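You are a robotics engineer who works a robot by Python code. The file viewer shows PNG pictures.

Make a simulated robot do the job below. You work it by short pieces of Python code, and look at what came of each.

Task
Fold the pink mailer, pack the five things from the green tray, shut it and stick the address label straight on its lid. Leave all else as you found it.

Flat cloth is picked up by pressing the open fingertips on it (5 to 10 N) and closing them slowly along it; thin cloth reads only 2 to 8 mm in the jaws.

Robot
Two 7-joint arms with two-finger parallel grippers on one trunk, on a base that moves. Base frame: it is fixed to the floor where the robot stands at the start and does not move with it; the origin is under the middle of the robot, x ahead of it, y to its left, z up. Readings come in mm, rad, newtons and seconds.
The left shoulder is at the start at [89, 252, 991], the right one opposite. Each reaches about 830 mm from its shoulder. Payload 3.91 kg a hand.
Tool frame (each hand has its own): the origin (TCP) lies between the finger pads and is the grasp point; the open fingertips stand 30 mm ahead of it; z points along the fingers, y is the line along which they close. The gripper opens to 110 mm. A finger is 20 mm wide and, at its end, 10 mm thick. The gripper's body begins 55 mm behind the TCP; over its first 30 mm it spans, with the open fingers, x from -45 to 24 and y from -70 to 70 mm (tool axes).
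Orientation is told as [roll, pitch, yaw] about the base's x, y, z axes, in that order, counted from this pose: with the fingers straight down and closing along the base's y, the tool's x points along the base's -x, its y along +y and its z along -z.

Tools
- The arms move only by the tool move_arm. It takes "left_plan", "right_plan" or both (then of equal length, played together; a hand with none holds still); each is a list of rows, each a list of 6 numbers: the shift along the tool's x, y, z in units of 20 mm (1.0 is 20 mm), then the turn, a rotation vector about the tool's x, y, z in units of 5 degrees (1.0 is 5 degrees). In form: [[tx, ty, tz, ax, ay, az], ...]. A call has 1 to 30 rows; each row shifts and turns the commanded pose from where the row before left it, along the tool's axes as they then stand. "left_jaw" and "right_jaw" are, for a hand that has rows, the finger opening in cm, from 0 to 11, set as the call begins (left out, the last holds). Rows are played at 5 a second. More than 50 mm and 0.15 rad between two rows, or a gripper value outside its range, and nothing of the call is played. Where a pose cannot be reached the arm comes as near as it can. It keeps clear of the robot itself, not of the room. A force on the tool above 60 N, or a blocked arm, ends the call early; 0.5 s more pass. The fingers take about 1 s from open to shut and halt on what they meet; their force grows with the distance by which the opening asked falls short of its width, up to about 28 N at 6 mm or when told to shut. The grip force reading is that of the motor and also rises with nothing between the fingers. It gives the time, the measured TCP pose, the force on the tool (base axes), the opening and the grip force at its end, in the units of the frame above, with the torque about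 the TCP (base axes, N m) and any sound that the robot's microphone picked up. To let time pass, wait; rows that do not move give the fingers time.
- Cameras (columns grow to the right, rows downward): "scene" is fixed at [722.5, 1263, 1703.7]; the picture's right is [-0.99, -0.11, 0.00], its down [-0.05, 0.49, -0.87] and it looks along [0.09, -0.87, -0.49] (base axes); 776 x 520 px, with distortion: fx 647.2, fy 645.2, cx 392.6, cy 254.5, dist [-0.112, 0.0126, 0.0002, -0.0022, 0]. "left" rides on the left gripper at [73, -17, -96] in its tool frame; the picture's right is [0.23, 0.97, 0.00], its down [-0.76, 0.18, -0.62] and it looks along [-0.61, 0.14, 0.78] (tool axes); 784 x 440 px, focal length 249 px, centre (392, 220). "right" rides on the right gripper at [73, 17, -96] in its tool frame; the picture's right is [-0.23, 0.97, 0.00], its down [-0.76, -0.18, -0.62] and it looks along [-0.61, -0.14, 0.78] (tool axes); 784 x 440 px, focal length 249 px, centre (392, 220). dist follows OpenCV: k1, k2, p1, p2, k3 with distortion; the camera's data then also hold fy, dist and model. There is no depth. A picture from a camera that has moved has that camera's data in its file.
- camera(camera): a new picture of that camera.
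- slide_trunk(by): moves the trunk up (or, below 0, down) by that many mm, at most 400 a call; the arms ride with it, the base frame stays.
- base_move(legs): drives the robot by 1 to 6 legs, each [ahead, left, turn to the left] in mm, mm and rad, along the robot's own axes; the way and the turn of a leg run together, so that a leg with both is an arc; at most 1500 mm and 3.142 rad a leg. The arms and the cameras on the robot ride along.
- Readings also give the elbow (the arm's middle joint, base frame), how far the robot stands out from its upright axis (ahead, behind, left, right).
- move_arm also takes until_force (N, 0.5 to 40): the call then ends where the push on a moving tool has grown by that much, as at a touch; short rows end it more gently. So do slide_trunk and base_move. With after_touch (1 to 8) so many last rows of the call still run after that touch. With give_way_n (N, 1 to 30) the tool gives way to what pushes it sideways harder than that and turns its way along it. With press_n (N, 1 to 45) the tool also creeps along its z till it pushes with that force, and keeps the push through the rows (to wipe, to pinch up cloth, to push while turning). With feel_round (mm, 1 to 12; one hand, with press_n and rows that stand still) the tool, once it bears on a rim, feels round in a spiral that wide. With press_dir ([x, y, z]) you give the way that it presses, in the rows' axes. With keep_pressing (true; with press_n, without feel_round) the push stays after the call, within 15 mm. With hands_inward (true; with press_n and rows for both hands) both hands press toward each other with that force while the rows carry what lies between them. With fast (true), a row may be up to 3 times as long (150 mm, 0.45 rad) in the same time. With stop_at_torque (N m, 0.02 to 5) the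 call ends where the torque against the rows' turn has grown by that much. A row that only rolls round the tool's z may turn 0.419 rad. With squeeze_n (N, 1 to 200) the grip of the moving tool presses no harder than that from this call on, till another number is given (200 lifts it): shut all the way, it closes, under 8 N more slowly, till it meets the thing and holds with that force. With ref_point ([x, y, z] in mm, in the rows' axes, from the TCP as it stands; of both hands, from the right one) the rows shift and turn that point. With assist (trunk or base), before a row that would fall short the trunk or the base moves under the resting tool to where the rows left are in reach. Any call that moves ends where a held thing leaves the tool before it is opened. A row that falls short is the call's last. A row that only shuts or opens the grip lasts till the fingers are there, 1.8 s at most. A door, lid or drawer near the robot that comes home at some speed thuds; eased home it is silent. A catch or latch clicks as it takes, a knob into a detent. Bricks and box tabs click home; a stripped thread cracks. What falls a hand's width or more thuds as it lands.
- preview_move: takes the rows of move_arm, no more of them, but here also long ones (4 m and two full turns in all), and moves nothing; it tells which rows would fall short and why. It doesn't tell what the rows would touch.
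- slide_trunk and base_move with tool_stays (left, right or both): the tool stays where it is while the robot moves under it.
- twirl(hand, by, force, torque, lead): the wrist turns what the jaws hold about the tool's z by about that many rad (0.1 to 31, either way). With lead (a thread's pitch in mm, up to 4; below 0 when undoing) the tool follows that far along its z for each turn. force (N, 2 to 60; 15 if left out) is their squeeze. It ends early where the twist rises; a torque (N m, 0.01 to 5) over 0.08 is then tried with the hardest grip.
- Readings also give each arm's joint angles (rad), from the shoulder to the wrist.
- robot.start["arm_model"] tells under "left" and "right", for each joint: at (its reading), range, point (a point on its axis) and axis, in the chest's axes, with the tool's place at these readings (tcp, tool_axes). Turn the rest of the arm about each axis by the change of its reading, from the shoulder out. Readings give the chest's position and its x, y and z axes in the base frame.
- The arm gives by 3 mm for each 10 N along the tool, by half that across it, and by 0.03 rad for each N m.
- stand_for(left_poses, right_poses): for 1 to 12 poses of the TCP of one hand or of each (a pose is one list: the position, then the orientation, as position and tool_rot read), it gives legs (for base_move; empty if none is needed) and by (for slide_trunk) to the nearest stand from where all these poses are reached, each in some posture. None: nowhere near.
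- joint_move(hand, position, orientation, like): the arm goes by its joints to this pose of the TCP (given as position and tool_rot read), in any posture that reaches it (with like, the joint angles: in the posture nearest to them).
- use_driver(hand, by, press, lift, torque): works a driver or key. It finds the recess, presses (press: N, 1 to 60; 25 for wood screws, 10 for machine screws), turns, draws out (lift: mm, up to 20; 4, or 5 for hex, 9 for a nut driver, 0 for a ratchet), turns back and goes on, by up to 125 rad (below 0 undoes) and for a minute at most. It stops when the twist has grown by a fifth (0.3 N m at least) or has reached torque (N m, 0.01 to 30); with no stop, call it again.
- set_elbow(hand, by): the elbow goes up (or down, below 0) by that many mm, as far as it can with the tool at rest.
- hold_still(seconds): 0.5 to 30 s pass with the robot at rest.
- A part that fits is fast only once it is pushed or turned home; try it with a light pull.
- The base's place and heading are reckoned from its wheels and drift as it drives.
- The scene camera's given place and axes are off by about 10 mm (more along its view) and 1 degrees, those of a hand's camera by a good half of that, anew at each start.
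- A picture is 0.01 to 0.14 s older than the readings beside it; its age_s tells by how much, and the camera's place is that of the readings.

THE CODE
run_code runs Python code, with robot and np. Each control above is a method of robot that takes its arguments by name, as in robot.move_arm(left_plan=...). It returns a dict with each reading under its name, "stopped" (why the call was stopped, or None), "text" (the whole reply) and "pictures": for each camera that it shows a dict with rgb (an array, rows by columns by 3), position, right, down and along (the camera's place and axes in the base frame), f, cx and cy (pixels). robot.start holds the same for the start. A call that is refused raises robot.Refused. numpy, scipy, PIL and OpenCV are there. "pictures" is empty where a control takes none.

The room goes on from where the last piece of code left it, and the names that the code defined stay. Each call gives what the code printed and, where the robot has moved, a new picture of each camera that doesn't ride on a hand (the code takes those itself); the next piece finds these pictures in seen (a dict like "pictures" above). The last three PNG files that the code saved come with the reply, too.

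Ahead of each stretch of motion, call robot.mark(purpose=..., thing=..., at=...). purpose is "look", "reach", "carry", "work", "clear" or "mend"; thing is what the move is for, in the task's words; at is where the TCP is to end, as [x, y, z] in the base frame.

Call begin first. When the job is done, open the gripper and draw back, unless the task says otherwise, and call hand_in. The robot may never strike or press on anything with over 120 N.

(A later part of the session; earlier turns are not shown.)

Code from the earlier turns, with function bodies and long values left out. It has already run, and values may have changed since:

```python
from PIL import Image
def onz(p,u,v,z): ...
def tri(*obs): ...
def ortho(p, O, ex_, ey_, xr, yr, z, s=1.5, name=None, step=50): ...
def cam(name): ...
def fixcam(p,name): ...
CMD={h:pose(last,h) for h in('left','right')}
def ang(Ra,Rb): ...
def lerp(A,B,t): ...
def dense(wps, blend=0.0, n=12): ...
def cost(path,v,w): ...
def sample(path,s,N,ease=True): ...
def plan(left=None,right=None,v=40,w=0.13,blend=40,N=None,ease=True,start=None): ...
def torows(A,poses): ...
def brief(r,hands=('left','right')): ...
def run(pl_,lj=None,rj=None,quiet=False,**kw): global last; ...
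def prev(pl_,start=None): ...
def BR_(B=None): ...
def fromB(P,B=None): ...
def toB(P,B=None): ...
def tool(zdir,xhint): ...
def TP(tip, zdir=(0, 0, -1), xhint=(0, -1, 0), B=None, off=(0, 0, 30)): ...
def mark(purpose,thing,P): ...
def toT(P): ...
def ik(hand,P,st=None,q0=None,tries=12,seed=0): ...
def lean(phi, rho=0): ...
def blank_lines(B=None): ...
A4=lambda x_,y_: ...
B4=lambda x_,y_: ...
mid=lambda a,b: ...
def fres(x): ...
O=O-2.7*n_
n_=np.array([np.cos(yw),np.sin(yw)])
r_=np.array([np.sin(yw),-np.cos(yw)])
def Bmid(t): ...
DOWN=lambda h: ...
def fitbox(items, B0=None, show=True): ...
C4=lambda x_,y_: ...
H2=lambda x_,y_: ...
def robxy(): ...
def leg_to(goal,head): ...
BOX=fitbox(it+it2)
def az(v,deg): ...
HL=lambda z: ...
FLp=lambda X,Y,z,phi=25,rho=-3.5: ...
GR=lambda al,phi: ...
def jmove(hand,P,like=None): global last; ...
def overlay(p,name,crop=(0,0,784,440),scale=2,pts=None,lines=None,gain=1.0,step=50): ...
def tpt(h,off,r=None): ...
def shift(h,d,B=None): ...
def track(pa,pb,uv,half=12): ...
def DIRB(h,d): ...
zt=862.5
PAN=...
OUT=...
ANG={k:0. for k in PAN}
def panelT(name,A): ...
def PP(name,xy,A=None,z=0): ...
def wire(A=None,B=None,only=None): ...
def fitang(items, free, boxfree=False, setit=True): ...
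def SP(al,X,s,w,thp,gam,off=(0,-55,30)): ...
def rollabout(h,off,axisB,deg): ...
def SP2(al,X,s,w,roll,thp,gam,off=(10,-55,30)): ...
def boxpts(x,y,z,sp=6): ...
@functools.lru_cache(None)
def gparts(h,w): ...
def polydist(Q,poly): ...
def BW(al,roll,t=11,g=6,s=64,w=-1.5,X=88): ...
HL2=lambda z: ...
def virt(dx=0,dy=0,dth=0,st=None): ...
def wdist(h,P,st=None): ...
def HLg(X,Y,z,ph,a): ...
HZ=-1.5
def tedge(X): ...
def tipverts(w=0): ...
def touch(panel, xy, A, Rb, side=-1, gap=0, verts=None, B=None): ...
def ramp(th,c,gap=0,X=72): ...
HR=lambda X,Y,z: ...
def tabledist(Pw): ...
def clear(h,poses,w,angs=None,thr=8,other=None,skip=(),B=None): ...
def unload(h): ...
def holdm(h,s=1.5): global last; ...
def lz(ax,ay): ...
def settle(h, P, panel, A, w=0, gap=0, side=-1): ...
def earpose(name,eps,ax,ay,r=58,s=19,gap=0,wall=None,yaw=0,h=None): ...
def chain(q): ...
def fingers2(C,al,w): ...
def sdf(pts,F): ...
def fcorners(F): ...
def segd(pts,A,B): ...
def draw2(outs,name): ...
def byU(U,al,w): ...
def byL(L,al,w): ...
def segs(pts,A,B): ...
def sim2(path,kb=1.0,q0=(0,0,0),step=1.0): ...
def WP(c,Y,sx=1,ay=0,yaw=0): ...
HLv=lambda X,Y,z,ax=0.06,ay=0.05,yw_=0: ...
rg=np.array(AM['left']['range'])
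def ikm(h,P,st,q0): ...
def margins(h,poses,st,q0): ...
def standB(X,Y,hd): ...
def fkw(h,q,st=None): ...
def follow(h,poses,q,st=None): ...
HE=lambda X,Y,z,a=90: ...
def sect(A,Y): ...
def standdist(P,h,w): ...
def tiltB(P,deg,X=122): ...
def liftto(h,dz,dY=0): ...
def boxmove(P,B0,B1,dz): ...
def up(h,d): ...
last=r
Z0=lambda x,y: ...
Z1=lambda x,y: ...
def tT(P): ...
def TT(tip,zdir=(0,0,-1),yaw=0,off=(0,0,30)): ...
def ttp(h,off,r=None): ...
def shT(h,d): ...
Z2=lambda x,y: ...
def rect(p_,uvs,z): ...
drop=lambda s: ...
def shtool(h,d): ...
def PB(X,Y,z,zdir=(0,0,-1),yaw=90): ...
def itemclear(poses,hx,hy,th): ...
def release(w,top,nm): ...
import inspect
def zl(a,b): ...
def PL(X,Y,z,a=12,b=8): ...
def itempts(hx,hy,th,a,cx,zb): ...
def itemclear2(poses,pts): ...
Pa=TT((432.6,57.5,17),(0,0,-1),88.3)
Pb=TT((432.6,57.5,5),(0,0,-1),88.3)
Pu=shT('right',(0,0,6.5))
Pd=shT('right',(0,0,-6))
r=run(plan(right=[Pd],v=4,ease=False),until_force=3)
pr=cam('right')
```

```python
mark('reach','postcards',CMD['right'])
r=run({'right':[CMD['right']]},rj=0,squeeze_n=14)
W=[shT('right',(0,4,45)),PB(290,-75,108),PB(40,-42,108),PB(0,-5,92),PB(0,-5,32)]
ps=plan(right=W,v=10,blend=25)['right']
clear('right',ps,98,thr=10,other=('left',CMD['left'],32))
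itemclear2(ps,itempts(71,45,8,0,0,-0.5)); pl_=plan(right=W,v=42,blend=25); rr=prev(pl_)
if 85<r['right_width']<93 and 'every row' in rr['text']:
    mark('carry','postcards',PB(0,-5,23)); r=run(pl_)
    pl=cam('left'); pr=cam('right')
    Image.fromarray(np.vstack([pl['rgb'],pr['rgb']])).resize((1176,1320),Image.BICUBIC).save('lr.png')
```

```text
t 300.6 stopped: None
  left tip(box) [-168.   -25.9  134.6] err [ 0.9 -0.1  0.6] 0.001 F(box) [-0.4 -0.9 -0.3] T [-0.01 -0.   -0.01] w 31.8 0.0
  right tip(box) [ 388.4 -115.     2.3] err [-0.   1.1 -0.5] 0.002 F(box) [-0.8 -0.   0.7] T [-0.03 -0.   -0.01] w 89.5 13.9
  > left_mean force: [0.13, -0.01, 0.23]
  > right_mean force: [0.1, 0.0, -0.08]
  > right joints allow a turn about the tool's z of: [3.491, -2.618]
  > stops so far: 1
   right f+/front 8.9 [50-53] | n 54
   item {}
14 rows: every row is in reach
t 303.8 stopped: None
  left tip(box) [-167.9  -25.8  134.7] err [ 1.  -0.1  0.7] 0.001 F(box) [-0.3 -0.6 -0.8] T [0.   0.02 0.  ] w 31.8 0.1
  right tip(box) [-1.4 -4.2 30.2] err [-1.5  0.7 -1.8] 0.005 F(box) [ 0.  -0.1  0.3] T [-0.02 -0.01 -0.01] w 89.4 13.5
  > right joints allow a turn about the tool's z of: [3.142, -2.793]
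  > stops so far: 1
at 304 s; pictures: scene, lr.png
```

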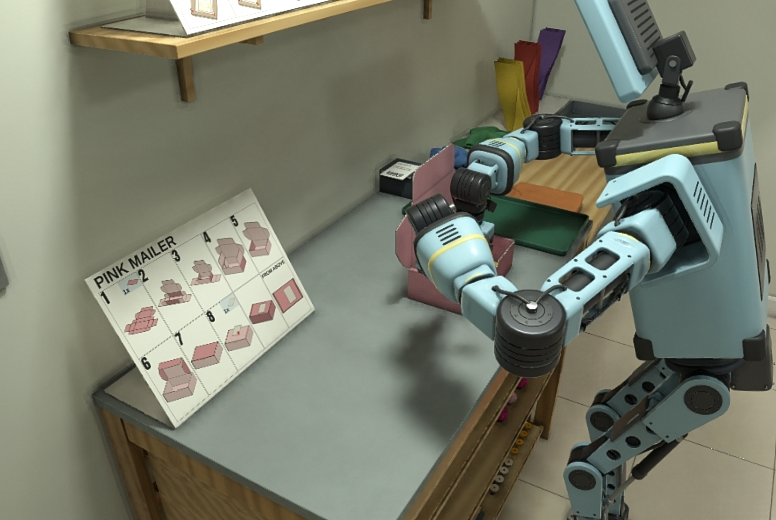

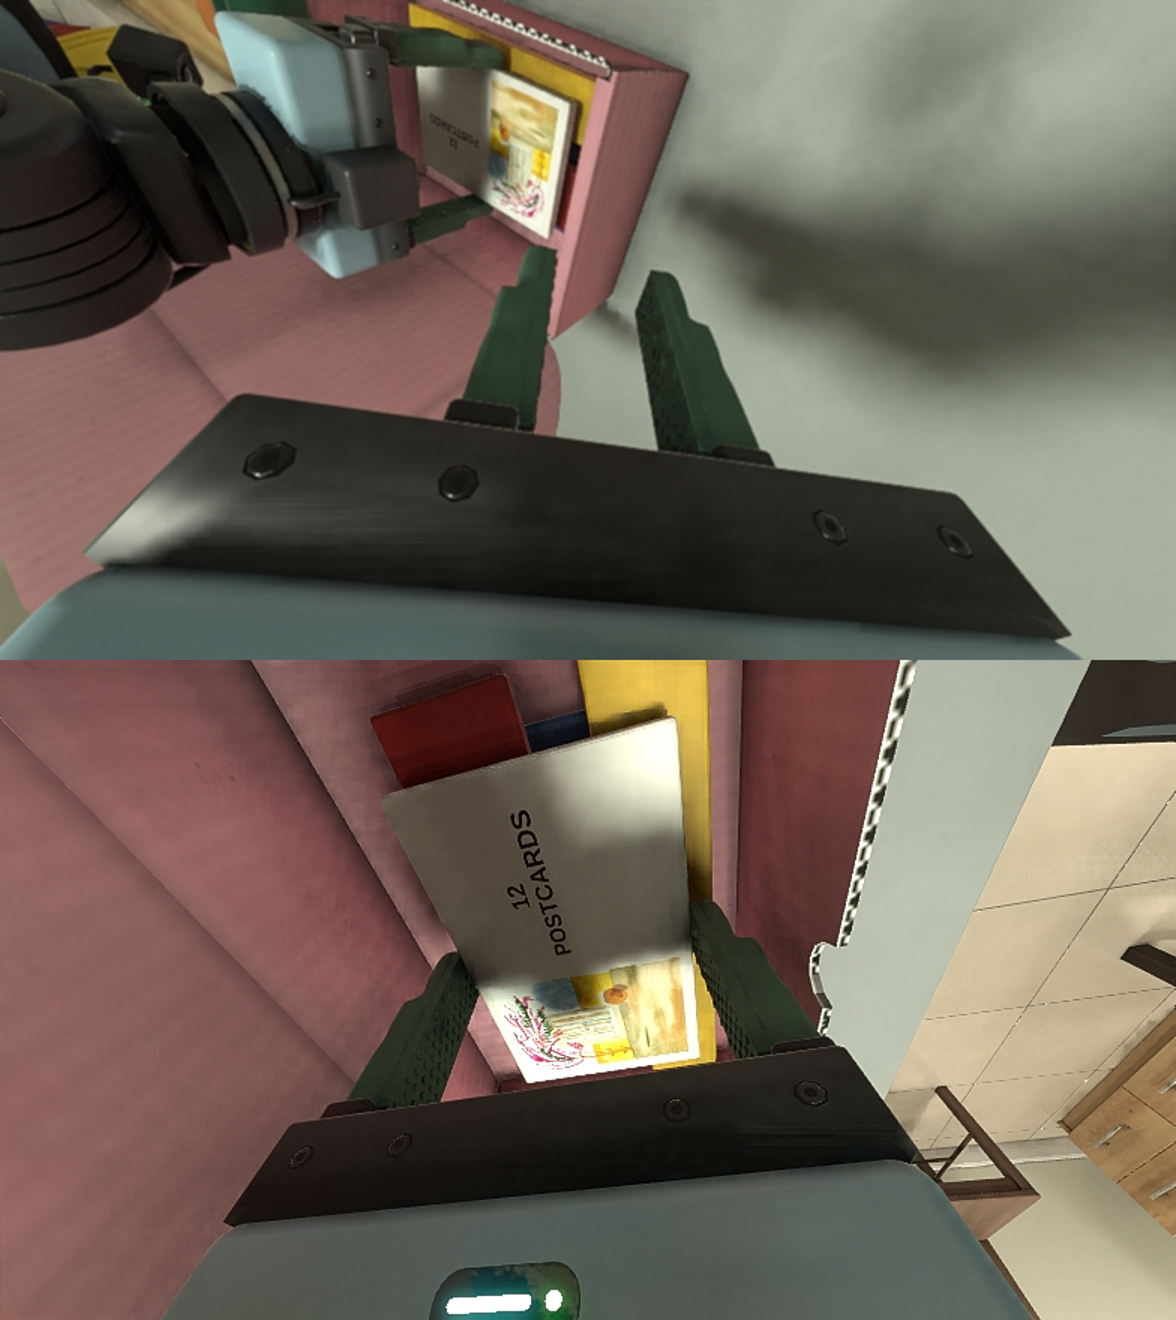

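```python
P=PB(0,-5,17); mark('carry','postcards',P)
r=run(plan(right=[P],v=4,ease=False),until_force=3)
for ph in (0,4,8):
    Pc=TT((367,419,4),az(lean(ph),-90),90); Pc2=TT((367,419,45),az(lean(ph),-90),90); print(ph,wdist('right',Pc),wdist('right',Pc2))
W=[PB(0,-5,92),PB(40,-42,108),PB(240,-44,108),TT((365,330,75),(0,0,-1),90),TT((367,419,40),(0,0,-1),90),TT((367,419,4),(0,0,-1),90)]
prev(plan(right=W,v=42,blend=25))
clear('right',plan(right=W,v=10,blend=25)['right'],97,thr=12)
```

```text
t 305.0 stopped: stopped in row 4 (right hand): the force on the tool changed by as much as was asked; the commanded pose now lies on the row's line, as far along as the tool got
  left tip(box) [-168.   -26.   134.5] err [ 0.9 -0.3  0.5] 0.001 F(box) [-0.4  0.4 -0.1] T [ 0.04 -0.02  0.  ] w 31.8 0.0
  right tip(box) [-1.4 -5.1 23.5] err [0. 0. 0.] 0.0 F(box) [-0.7 -0.1  0.8] T [-0.08 -0.    0.02] w 89.4 13.9
  > right joints allow a turn about the tool's z of: [3.142, -2.793]
  > stops so far: 1
  > stopped in row 4 (right hand): the force on the tool changed by as much as was asked; the commanded pose now lies on the row's line, as far along as the tool got
0 639 634
4 624 619
8 610 604
17 rows: every row is in reach
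   right f+/front 9.3 [0-3]; f+tip/table 7.0 [64-65]; f-tip/table 7.0 [64-65] | n 66
at 305 s; pictures: scene
```

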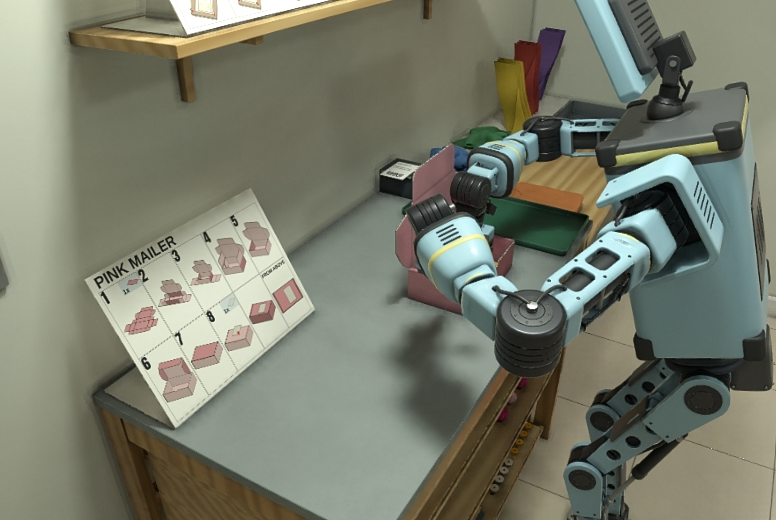

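```python
top=PB(0,-5,92); mark('clear','postcards',top)
r=run({'right':[shift('right',(0,0,0.6))]*2},rj=97,squeeze_n=200,quiet=True)
r=run(plan(right=[PB(0,-5,62)],v=30,ease=False),quiet=True)
zP=az(lean(4),-90); Ph=TT((367,417,42),zP,90); mark('reach','paints',Ph)
r=run(plan(right=[top,PB(40,-42,108),PB(240,-44,108),TT((360,320,80),zP,90),Ph],v=42,blend=25),rj=78)
pl=cam('left'); pr=cam('right'); pr_paint=pr
Image.fromarray(pl['rgb']).resize((1176,660),Image.BICUBIC).save('l.png')
Image.fromarray(pr['rgb']).resize((1568,880),Image.BICUBIC).save('r.png')
```

```text
t 310.0 stopped: None
  left tip(box) [-168.   -25.8  134.7] err [ 0.9 -0.   0.7] 0.001 F(box) [ 0.6  0.1 -0.4] T [ 0.02 -0.05  0.  ] w 31.8 0.1
  right tip(box) [321.  226.8  44.3] err [-1.  -0.1  2.3] 0.005 F(box) [-0.2  0.2 -0.1] T [0.03 0.03 0.02] w 78.4 0.0
  > right joints allow a turn about the tool's z of: [4.189, -1.745]
  > stops so far: 1
at 310 s; pictures: scene, l.png, r.png
```

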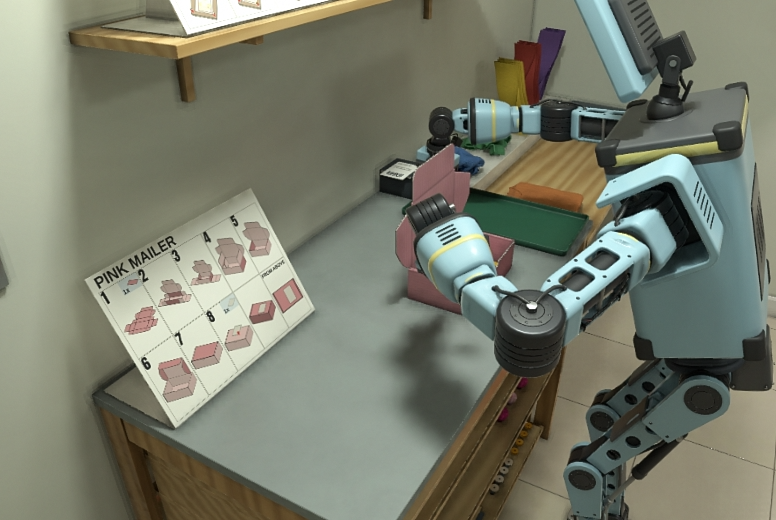

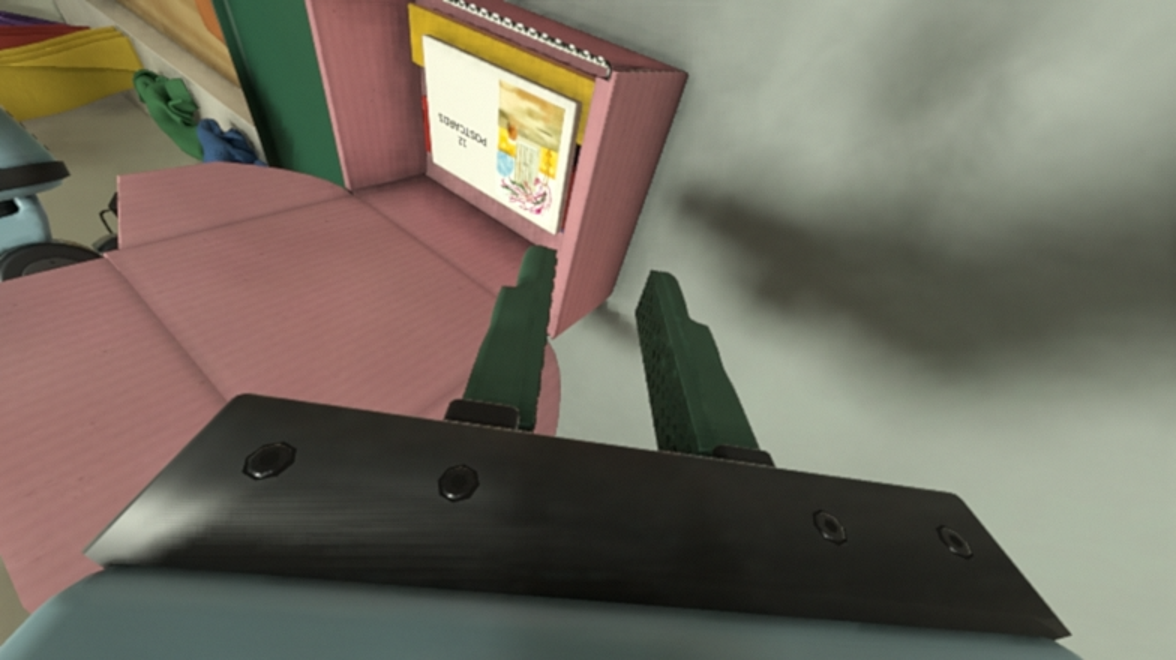

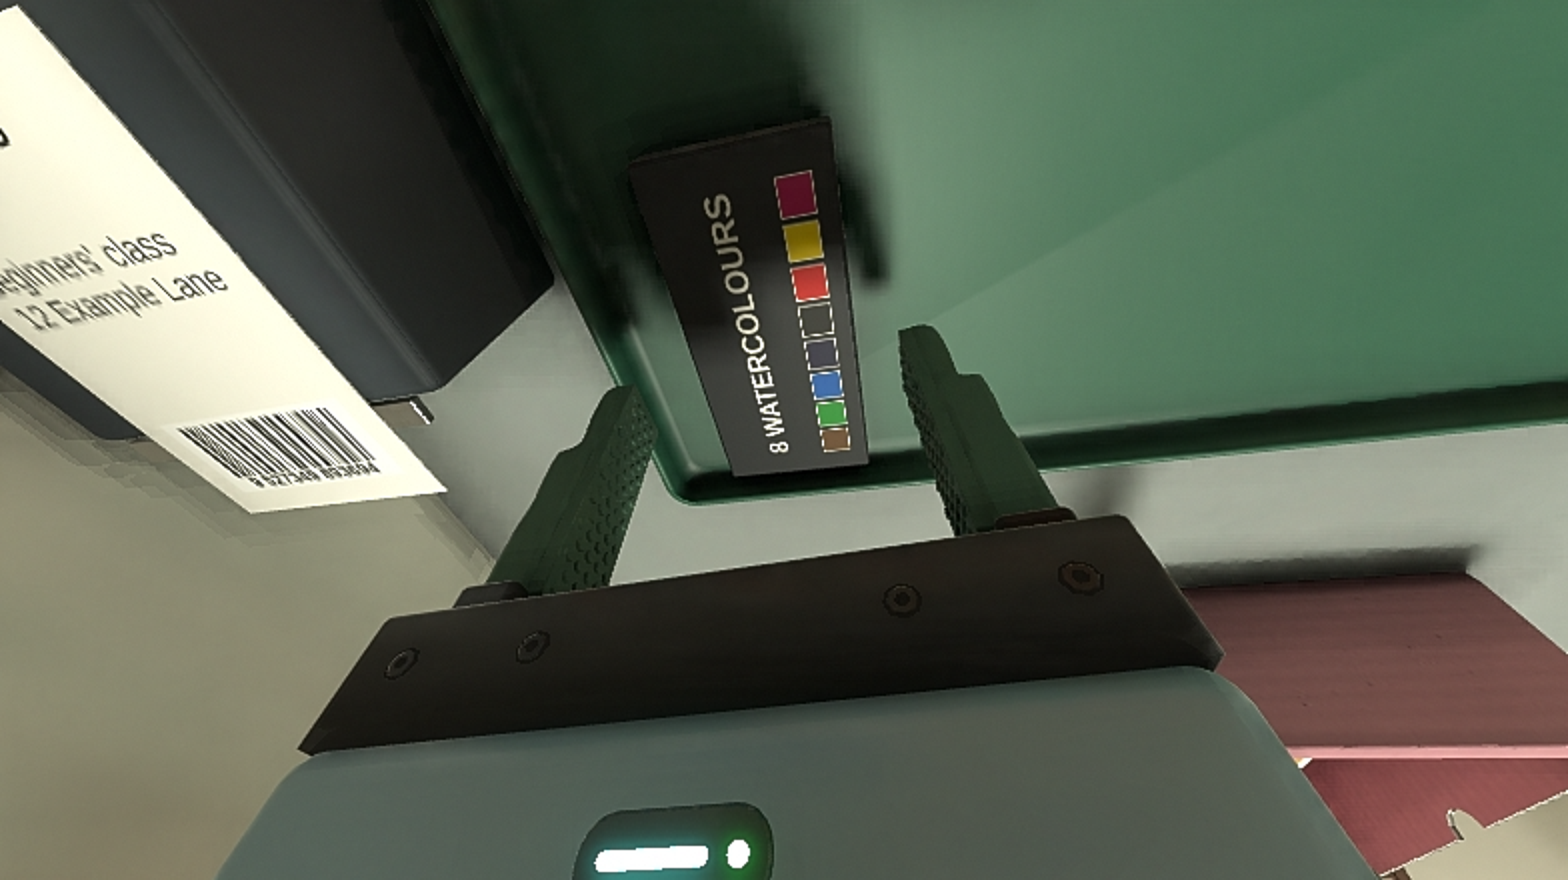

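```python
for z in (14,17,20):
    c,th=rect(pr,[(867/2,463/2),(829/2,123/2),(630/2,165/2),(733/2,476/2)],z)
for uv in [(680,495),(600,340),(520,170)]: print('rim',tT(onz(pr,uv[0]/2,uv[1]/2,zt+17.5)))
for uv in [(637,388),(900,331)]: print('finger',tT(onz(pr,uv[0]/2,uv[1]/2,zt+44.3+(2.7 if uv[0]<700 else -2.7))))
for z in (70,80,90): print(z,[tT(onz(pr,u/2,v/2,zt+z)).tolist() for u,v in [(447,490),(251,513),(17,6)]])
```

```text
[[302.7, 391.8], [428.0, 387.6], [429.8, 446.0], [304.0, 451.3]] centre [366.1 419.2] size 125.6 59.0 turn -2.0
[[305.4, 391.6], [428.4, 387.6], [430.1, 444.8], [306.7, 450.1]] centre [367.7 418.5] size 123.3 57.9 turn -1.9
[[308.1, 391.5], [428.7, 387.5], [430.5, 443.6], [309.4, 448.8]] centre [369.2 417.8] size 120.9 56.7 turn -2.0
rim [299.2 477.7  17.5]
rim [379.9 478.8  17.5]
rim [435.7 477.2  17.5]
finger [375.  456.7  47. ]
finger [377.1 375.3  41.6]
70 [[362.3, 520.5, 70.0], [362.8, 601.1, 70.0], [480.8, 519.4, 70.0]]
80 [[370.6, 507.3, 80.0], [371.0, 580.1, 80.0], [477.7, 506.3, 80.0]]
90 [[378.9, 494.1, 90.0], [379.2, 559.2, 90.0], [474.5, 493.2, 90.0]]
at 310 s; pictures: none, as the robot has not moved
```

```python
Pd=TT((367.7,419.3,6),az(lean(4),-90),88); mark('reach','paints',Pd)
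r=run(plan(right=[TT((367.7,419.3,22),az(lean(4),-90),88)],v=14,ease=False),quiet=True)
r=run(plan(right=[Pd],v=5,ease=False),until_force=3,quiet=True); print(r['stopped'],ttp('right',(0,0,30)))
pr_paint2=cam('right')
if not r['stopped'] or ttp('right',(0,0,30))[2]<9:
    r=run({'right':[CMD['right']]},rj=0,squeeze_n=14)
pr=cam('right')
Image.fromarray(pr_paint2['rgb']).resize((1568,880),Image.BICUBIC).save('r.png')
```

```text
None [366.3 422.6   8.7]
t 313.2 stopped: None
  left tip(box) [-167.8  -25.9  134.6] err [ 1.1 -0.2  0.6] 0.001 F(box) [-0.2  0.5  0.8] T [-0.   -0.02 -0.02] w 31.8 0.0
  right tip(box) [322.3 231.5   8.4] err [-0.6  2.1  2.4] 0.01 F(box) [-0.1 -0.3 -0.7] T [-0.07  0.03  0.01] w 59.8 12.5
  > left_mean force: [-0.18, -0.03, -0.01]
  > right_mean force: [0.12, -0.07, 0.01]
  > right joints allow a turn about the tool's z of: [4.189, -1.745]
  > stops so far: 1
at 313 s; pictures: scene, r.png
```

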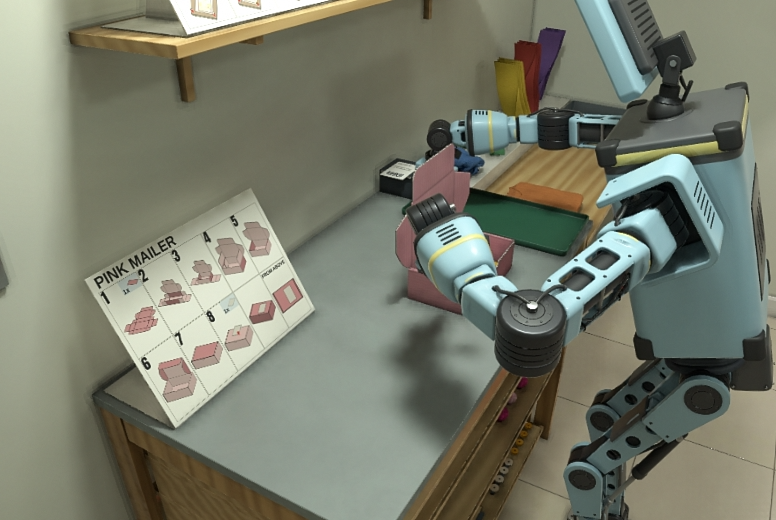

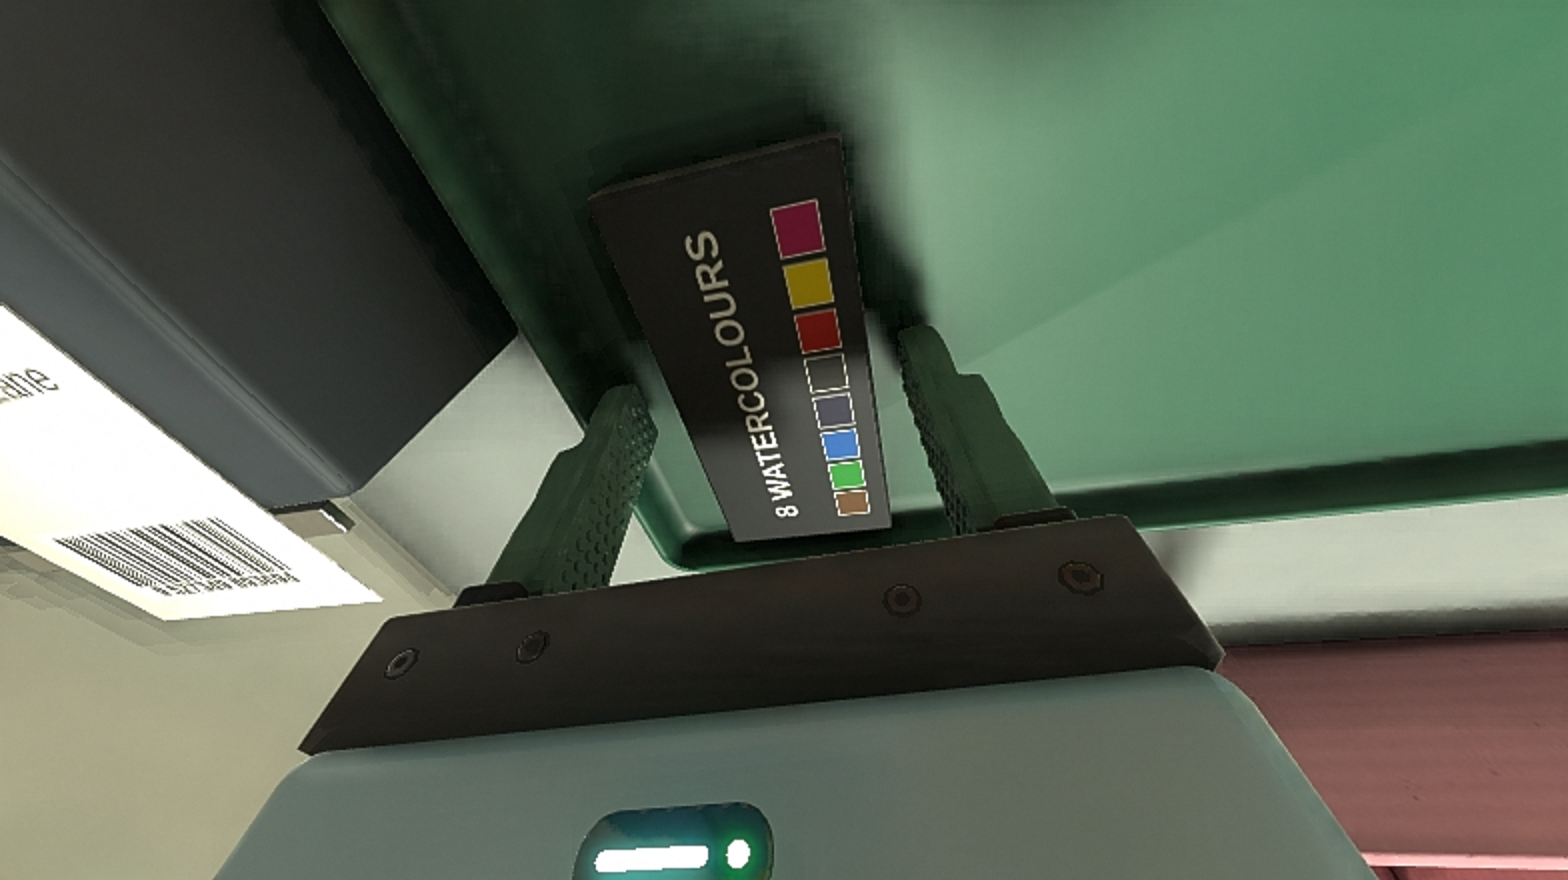

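```python
def PP4(X,Y,z): return TP((X,Y,z),lean(4),(1,0,0))
W=[shT('right',(0,-6,45)),TT((355,300,95),zP,90),PP4(240,-44,112),PP4(40,-42,112),PP4(0,-5,98),PP4(0,-5,46)]
ps=plan(right=W,v=10,blend=25)['right']
clear('right',ps,68,thr=10,other=('left',CMD['left'],32))
itemclear2(ps,itempts(63,30,15,0,0,-7)); pl_=plan(right=W,v=42,blend=25); rr=prev(pl_)
if 'every row' in rr['text']:
    mark('carry','paints',PP4(0,-5,38)); r=run(pl_)
    pl=cam('left'); pr=cam('right')
    Image.fromarray(np.vstack([pl['rgb'],pr['rgb']])).resize((1176,1320),Image.BICUBIC).save('lr.png')
```

```text
   right clear | n 64
   item {}
16 rows: every row is in reach
t 316.9 stopped: None
  left tip(box) [-167.7  -25.9  134.9] err [ 1.2 -0.1  0.9] 0.001 F(box) [ 0.3  0.1 -0.5] T [0.01 0.   0.  ] w 31.8 0.1
  right tip(box) [-1.9 -5.  47.4] err [-2.1 -0.1  1.4] 0.007 F(box) [ 1.1 -0.2  0.2] T [ 0.01  0.01 -0.01] w 59.8 12.1
  > right joints allow a turn about the tool's z of: [3.142, -2.967]
  > stops so far: 1
at 317 s; pictures: scene, lr.png
```

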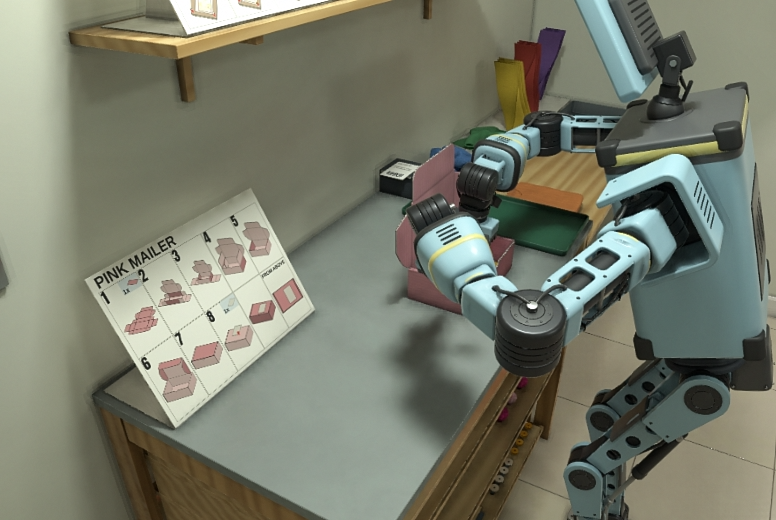

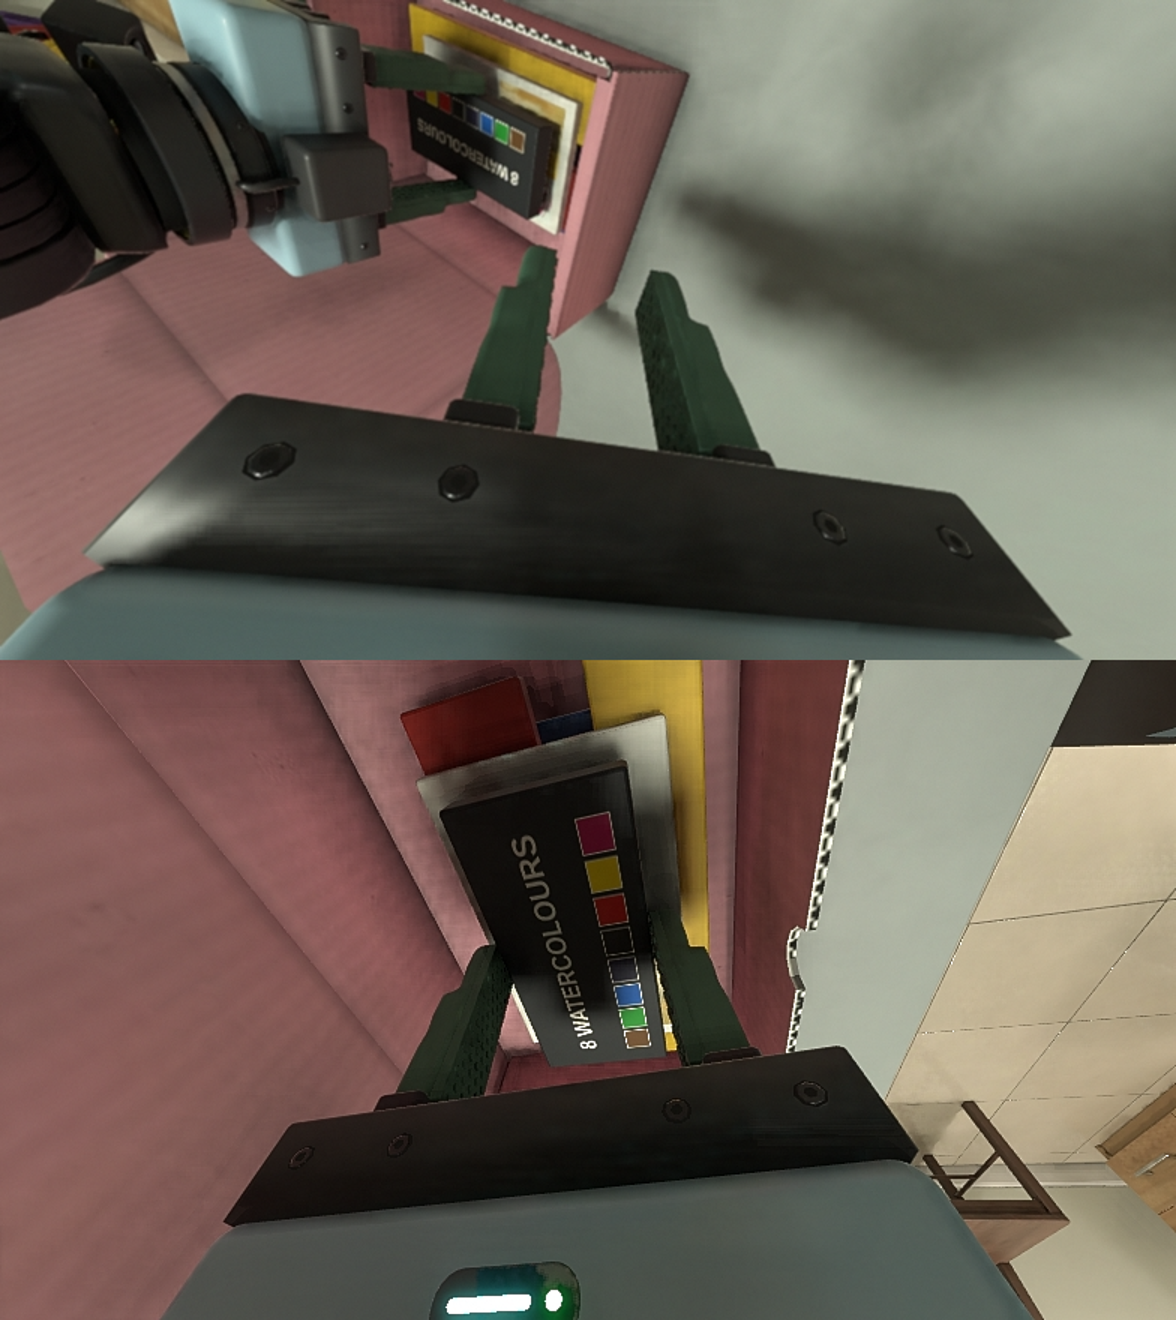

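```python
P=PP4(0,-5,33); mark('carry','paints',P)
r=run(plan(right=[P],v=4,ease=False),until_force=3)
for a_,b_ in [((447,490),(382,600)),((251,513),(163,619)),((178,428),(52,540)),((330,407),(217,517))]:
    P_,e=tri((pr_paint,a_[0]/2,a_[1]/2),(pr_paint2,b_[0]/2,b_[1]/2)); print(tT(P_),np.round(e,1))
print(PP); print(ANG); print(BOX)
for k in ('lid','tuck','dustL','dustR','front','earFL','earFR','stripR','inR'):
    if k in OUT: print(k,np.round(OUT[k],1).tolist())
print(list(OUT)); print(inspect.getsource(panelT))
```

```text
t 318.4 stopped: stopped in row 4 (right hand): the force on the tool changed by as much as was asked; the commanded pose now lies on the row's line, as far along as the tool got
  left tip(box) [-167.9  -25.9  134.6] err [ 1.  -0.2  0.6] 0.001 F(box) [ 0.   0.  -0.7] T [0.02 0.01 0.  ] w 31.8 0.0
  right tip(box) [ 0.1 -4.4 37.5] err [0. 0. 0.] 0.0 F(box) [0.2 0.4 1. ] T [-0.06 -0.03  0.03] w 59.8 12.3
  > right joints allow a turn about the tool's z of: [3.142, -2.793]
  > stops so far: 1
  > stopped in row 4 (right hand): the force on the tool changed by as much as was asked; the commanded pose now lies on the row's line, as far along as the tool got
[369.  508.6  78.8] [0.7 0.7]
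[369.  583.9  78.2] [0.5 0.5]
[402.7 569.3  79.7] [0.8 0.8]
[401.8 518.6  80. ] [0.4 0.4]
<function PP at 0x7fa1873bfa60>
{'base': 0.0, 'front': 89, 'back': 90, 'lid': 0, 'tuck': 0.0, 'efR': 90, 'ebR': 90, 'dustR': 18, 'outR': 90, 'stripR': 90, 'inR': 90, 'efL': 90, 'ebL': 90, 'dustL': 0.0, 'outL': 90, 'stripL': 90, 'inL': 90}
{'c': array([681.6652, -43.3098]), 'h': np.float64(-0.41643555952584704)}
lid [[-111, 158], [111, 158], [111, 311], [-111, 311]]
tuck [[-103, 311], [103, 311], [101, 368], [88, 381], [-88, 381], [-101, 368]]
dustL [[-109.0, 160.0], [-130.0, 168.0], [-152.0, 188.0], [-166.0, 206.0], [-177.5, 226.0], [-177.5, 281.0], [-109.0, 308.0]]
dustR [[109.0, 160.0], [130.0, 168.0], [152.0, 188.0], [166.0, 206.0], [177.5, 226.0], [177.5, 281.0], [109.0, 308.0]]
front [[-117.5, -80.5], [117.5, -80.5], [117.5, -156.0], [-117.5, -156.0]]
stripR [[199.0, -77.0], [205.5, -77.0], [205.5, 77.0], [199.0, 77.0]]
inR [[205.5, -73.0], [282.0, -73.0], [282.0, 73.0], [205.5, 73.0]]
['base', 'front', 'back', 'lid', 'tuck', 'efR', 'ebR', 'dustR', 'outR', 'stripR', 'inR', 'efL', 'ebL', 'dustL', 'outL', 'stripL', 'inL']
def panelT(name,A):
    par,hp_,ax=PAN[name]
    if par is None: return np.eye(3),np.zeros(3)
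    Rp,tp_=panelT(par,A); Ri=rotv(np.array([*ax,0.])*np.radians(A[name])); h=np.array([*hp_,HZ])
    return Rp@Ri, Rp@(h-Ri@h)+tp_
at 318 s; pictures: scene
```

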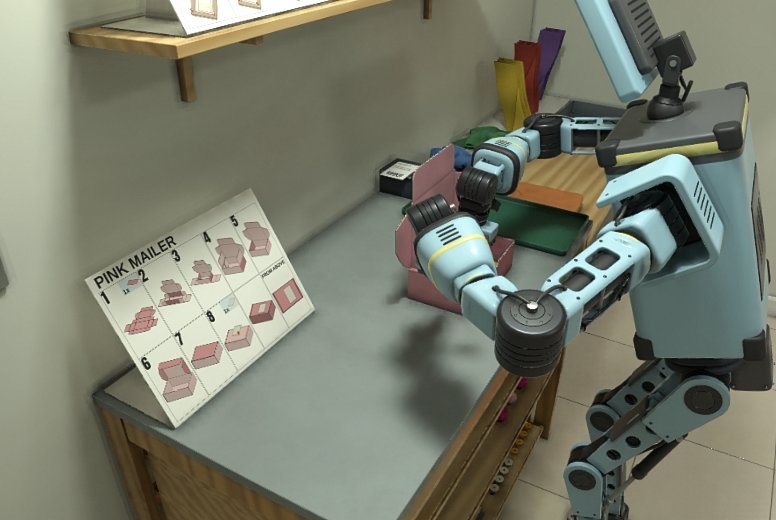

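```python
print(PAN['lid'],PAN['tuck'],PAN['dustR'],HZ); print(rg)
def hingept(k,A=None,x=None):
    A={**ANG,**(A or {})}; Rm,t=panelT(k,A); hp=PAN[k][1]; return Rm@np.array([hp[0] if x is None else x,hp[1],HZ])+t
print(hingept('lid'),hingept('tuck'),hingept('dustR'))
pl=cam('left'); overlay(pl,'l.png',(0,0,784,440),2,lines=wire())
```

```text
('back', (0, 158), (1, 0)) ('lid', (0, 311), (1, 0)) ('lid', (109, 0), (0, -1)) -1.5
[[-1.1519  2.9671]
 [-0.4014  2.5656]
 [-2.5656  2.5656]
 [ 0.0349  2.5133]
 [-2.8623  2.8623]
 [-2.0071  2.0071]
 [-3.002   3.002 ]]
[ 0.  80.5 76. ] [  0.   80.5 229. ] [109.   80.5 -82. ]
at 318 s; pictures: l.png
```

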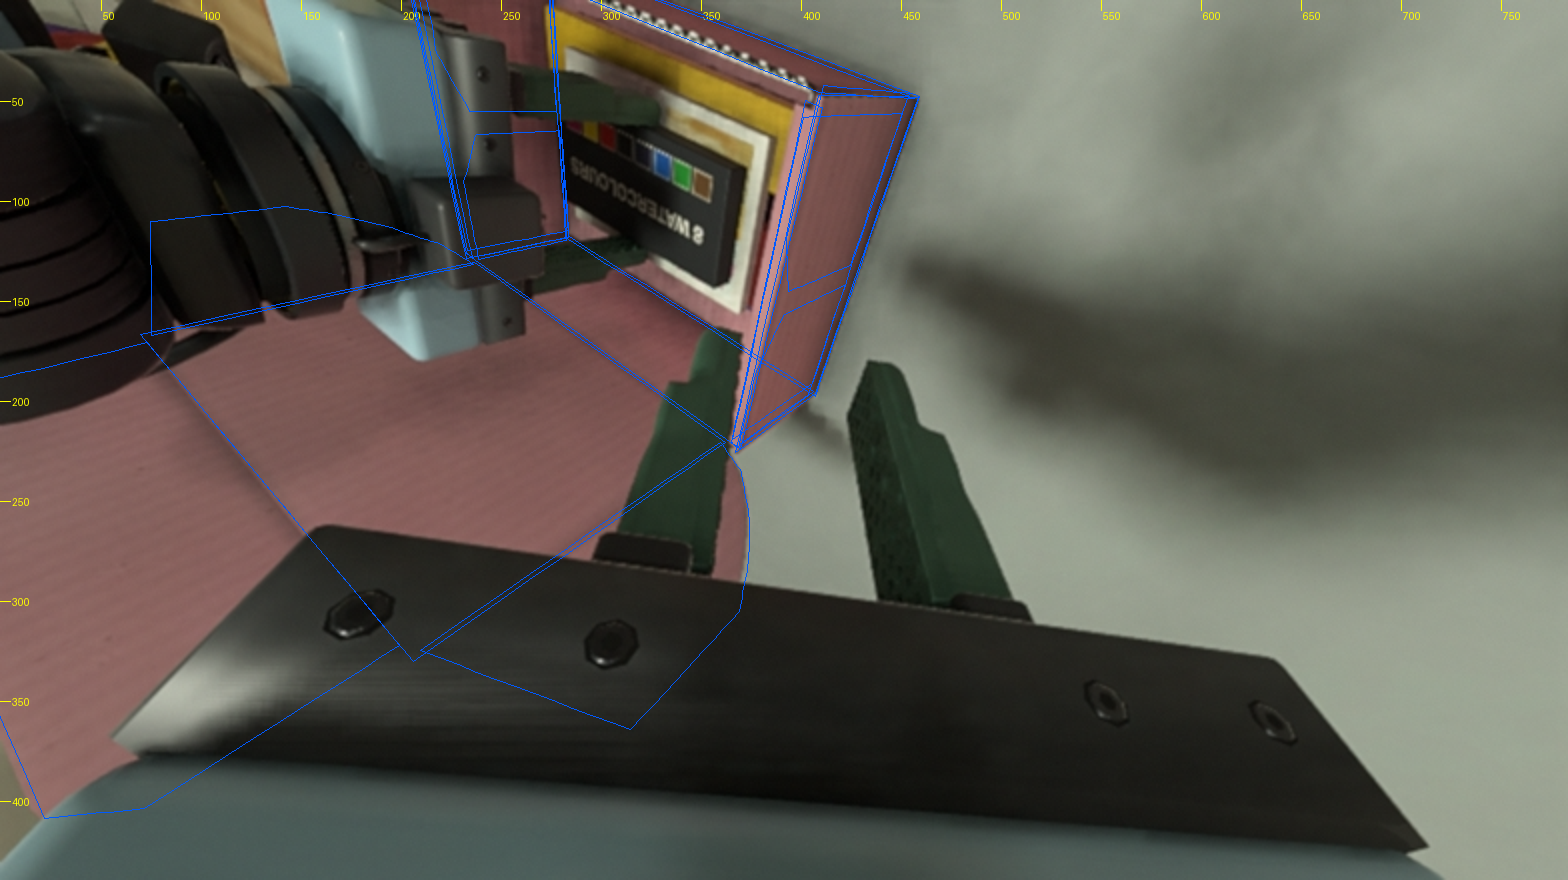

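```python
C0=np.array([0,80.5,230.5])
def TK(tau,t=32,X=55):
    a=np.radians(tau); return TP(C0+[X,-t*np.sin(a),t*np.cos(a)],lean(tau),(1,0,0))
def HOLD(h,X,Y,z,rho=80):
    s=1 if h=='left' else -1
    return TP((X,Y,z),lean(0,s*rho),(0,0,1),off=(-10,0,30))
HL=HOLD('left',-116,-20,90)
WL=[TP((-165,-25,125),lean(0,55),(0.3,-0.5,0.6)),HL]
WR=[PP4(0,-5,100),TP((35,-5,225),lean(20),(1,0,0)),TK(25,85),TK(25)]
fold=[TK(t) for t in range(30,106,5)]
pl_=plan(left=WL,right=WR,v=42,blend=25); prev(pl_)
print(margins('left',pl_['left'],last,last['left_joint angles']))
print(margins('right',pl_['right']+fold[::2],last,last['right_joint angles']))
print([wdist('right',P) for P in WR+fold[::3]],wdist('left',HL))
pf=plan(left=WL,right=WR,v=10,w=0.04,blend=25)
clear('right',pf['right'],78,thr=10,other=('left',pf['left'],70)); clear('left',pf['left'],70,thr=10)
clear('right',fold,6,angs=[{'tuck':t} for t in range(30,106,5)],thr=10,other=('left',HL,70))
prev({'right':WR+fold[::2]})
```

```text
15 rows: every row is in reach
0.44j4 0.47j4 0.50j4 0.52j4 0.55j4 0.57j4 0.59j4 0.61j4 0.64j4 0.66j4 0.68j4 0.71j4 0.73j4 0.74j4 0.75j4
0.37j2 0.37j2 0.38j2 0.39j2 0.41j2 0.43j2 0.46j2 0.48j2 0.50j2 0.52j2 0.53j2 0.52j6 0.53j6 0.54j2 0.54j2 0.55j2 0.55j2 0.53j6 0.46j6 0.34j6 0.19j6 0.00j6 0.50j4
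[508, 451, 484, 486, 468, 421, 386, 370, 376, 404] 454
   right f-tip/tuck 5.7 [34-43]; f-/tuck 8.7 [43-45] | n 46
   left clear | n 46
   right f+tip/tuck 0.0 [0-15]; f+/tuck 0.0 [0-15]; f-tip/tuck 2.2 [0-15]; f-/tuck 2.2 [0-15] | n 16
12 rows: every row is in reach
at 318 s; pictures: scene
```

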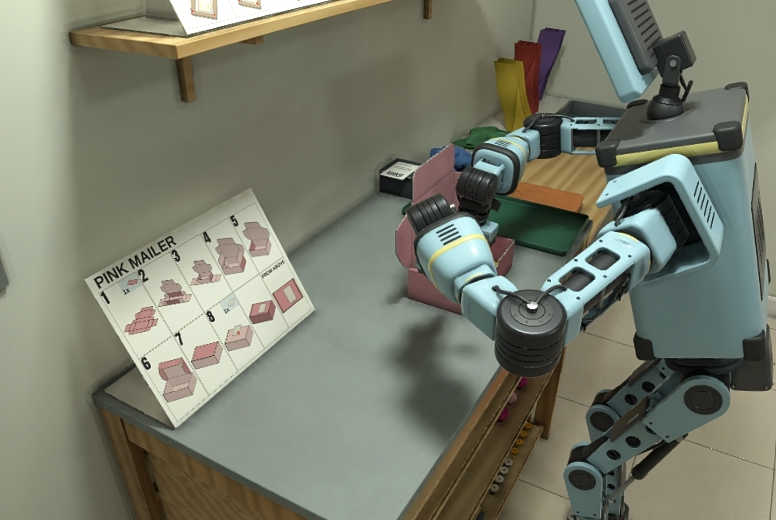

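```python
def TK(tau,t=32,X=62,g=20):
    a=np.radians(tau); d=np.array([0,-np.sin(a),np.cos(a)]); g=np.radians(g); z=-d*np.cos(g)+np.array([-np.sin(g),0,0])
    return TP(C0+[X,0,0]+d*32-z*(t-32),z,(1,0,0))
WR=[PP4(0,-5,100),TP((45,-5,225),zl(10,20),(1,0,0)),TK(25,88),TK(25)]
fold=[TK(t) for t in range(30,106,5)]
pl_=plan(left=WL,right=WR,v=42,blend=25); prev(pl_)
qs=follow('right',pl_['right']+fold,np.array(last['right_joint angles'])); print(np.round(qs[::3],2)); print(last['right_joint angles'])
print(margins('right',pl_['right']+fold[::2],last,last['right_joint angles']))
pf=plan(left=WL,right=WR,v=10,w=0.04,blend=25)
clear('right',pf['right'],82,thr=10,other=('left',pf['left'],70))
clear('right',fold,6,angs=[{'tuck':t} for t in range(30,106,5)],thr=10,other=('left',HL,70))
prev({'right':WR+fold[::2]})
```

```text
15 rows: every row is in reach
[[ 1.81 -0.02 -1.63  1.49  1.39 -1.51 -0.07]
 [ 1.92  0.04 -1.54  1.59  1.45 -1.57 -0.03]
 [ 2.01  0.17 -1.45  1.81  1.41 -1.57  0.04]
 [ 2.07  0.3  -1.36  1.9   1.41 -1.54 -0.02]
 [ 2.07  0.39 -1.28  1.84  1.41 -1.46 -0.19]
 [ 2.02  0.38 -1.35  1.88  1.25 -1.39 -0.16]
 [ 2.    0.41 -1.42  2.08  0.93 -1.38 -0.01]
 [ 1.96  0.41 -1.54  2.22  0.55 -1.43  0.1 ]
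 [ 1.9   0.39 -1.69  2.28  0.14 -1.51  0.16]
 [ 1.85  0.36 -1.86  2.26 -0.26 -1.57  0.19]
 [ 1.8   0.32 -2.01  2.15 -0.62 -1.63  0.23]]
[1.796, -0.023, -1.642, 1.475, 1.374, -1.491, -0.07]
0.37j2 0.37j2 0.39j2 0.42j2 0.47j2 0.52j2 0.57j2 0.62j2 0.61j4 0.61j4 0.62j4 0.64j4 0.67j4 0.70j4 0.71j4 0.63j4 0.49j4 0.38j4 0.29j4 0.24j4 0.23j4 0.26j4 0.32j4
   right f-tip/tuck 1.8 [33-37] | n 46
   right f+tip/tuck 0.0 [0-15]; f+/tuck 0.0 [0-15]; f-tip/tuck 2.2 [0-15]; f-/tuck 2.2 [0-15] | n 16
12 rows: every row is in reach
at 318 s; pictures: scene
```

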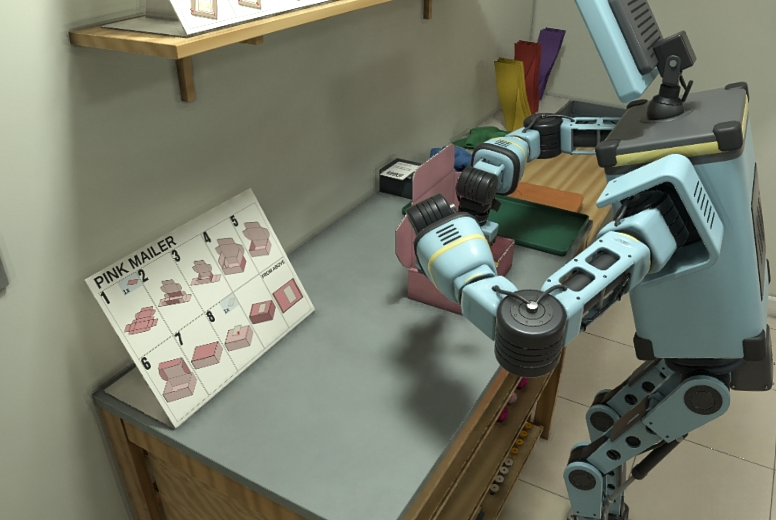

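```python
WR=[PP4(0,-5,100),TP((62,-14,292),zl(16,25),(1,0,0)),TK(25,78),TK(25)]
pf=plan(left=WL,right=WR,v=10,w=0.04,blend=25)
clear('right',pf['right'],82,thr=10,other=('left',pf['left'],70))
mark('clear','paints',PP4(0,-5,100))
r=run({'right':[shift('right',(0,0,0.6))]*2},rj=82,squeeze_n=200,quiet=True)
r=run(plan(right=[PP4(0,-5,70)],v=30,ease=False),quiet=True)
pr_in=cam('right')
mark('reach','mailer tuck flap',TK(25))
r=run(plan(left=WL,right=WR,v=40,blend=25),lj=70)
pl=cam('left'); pr=cam('right')
overlay(pl,'l.png',(0,0,784,440),1.6,lines=wire()); overlay(pr,'r.png',(0,0,784,440),1.6,lines=wire())
Image.fromarray(pr_in['rgb']).resize((1176,660),Image.BICUBIC).save('in.png')
```

```text
right f-tip/tuck 8.5 [39-40] | n 46
t 324.1 stopped: None
  left tip(box) [-111.5  -19.3  101.1] err [2.7 0.7 1.2] 0.001 F(box) [ 0.3 -0.4  0.1] T [-0.03 -0.03  0.02] w 70.0 0.1
  right tip(box) [ 64.8  67.3 259.6] err [2.8 0.2 0. ] 0.005 F(box) [0.3 0.1 0.4] T [ 0.02 -0.02 -0.01] w 81.9 0.1
  > left joints allow a turn about the tool's z of: [1.745, -5.411]
  > right joints allow a turn about the tool's z of: [3.491, -2.793]
  > stops so far: 1
at 324 s; pictures: scene, l.png, r.png, in.png
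```

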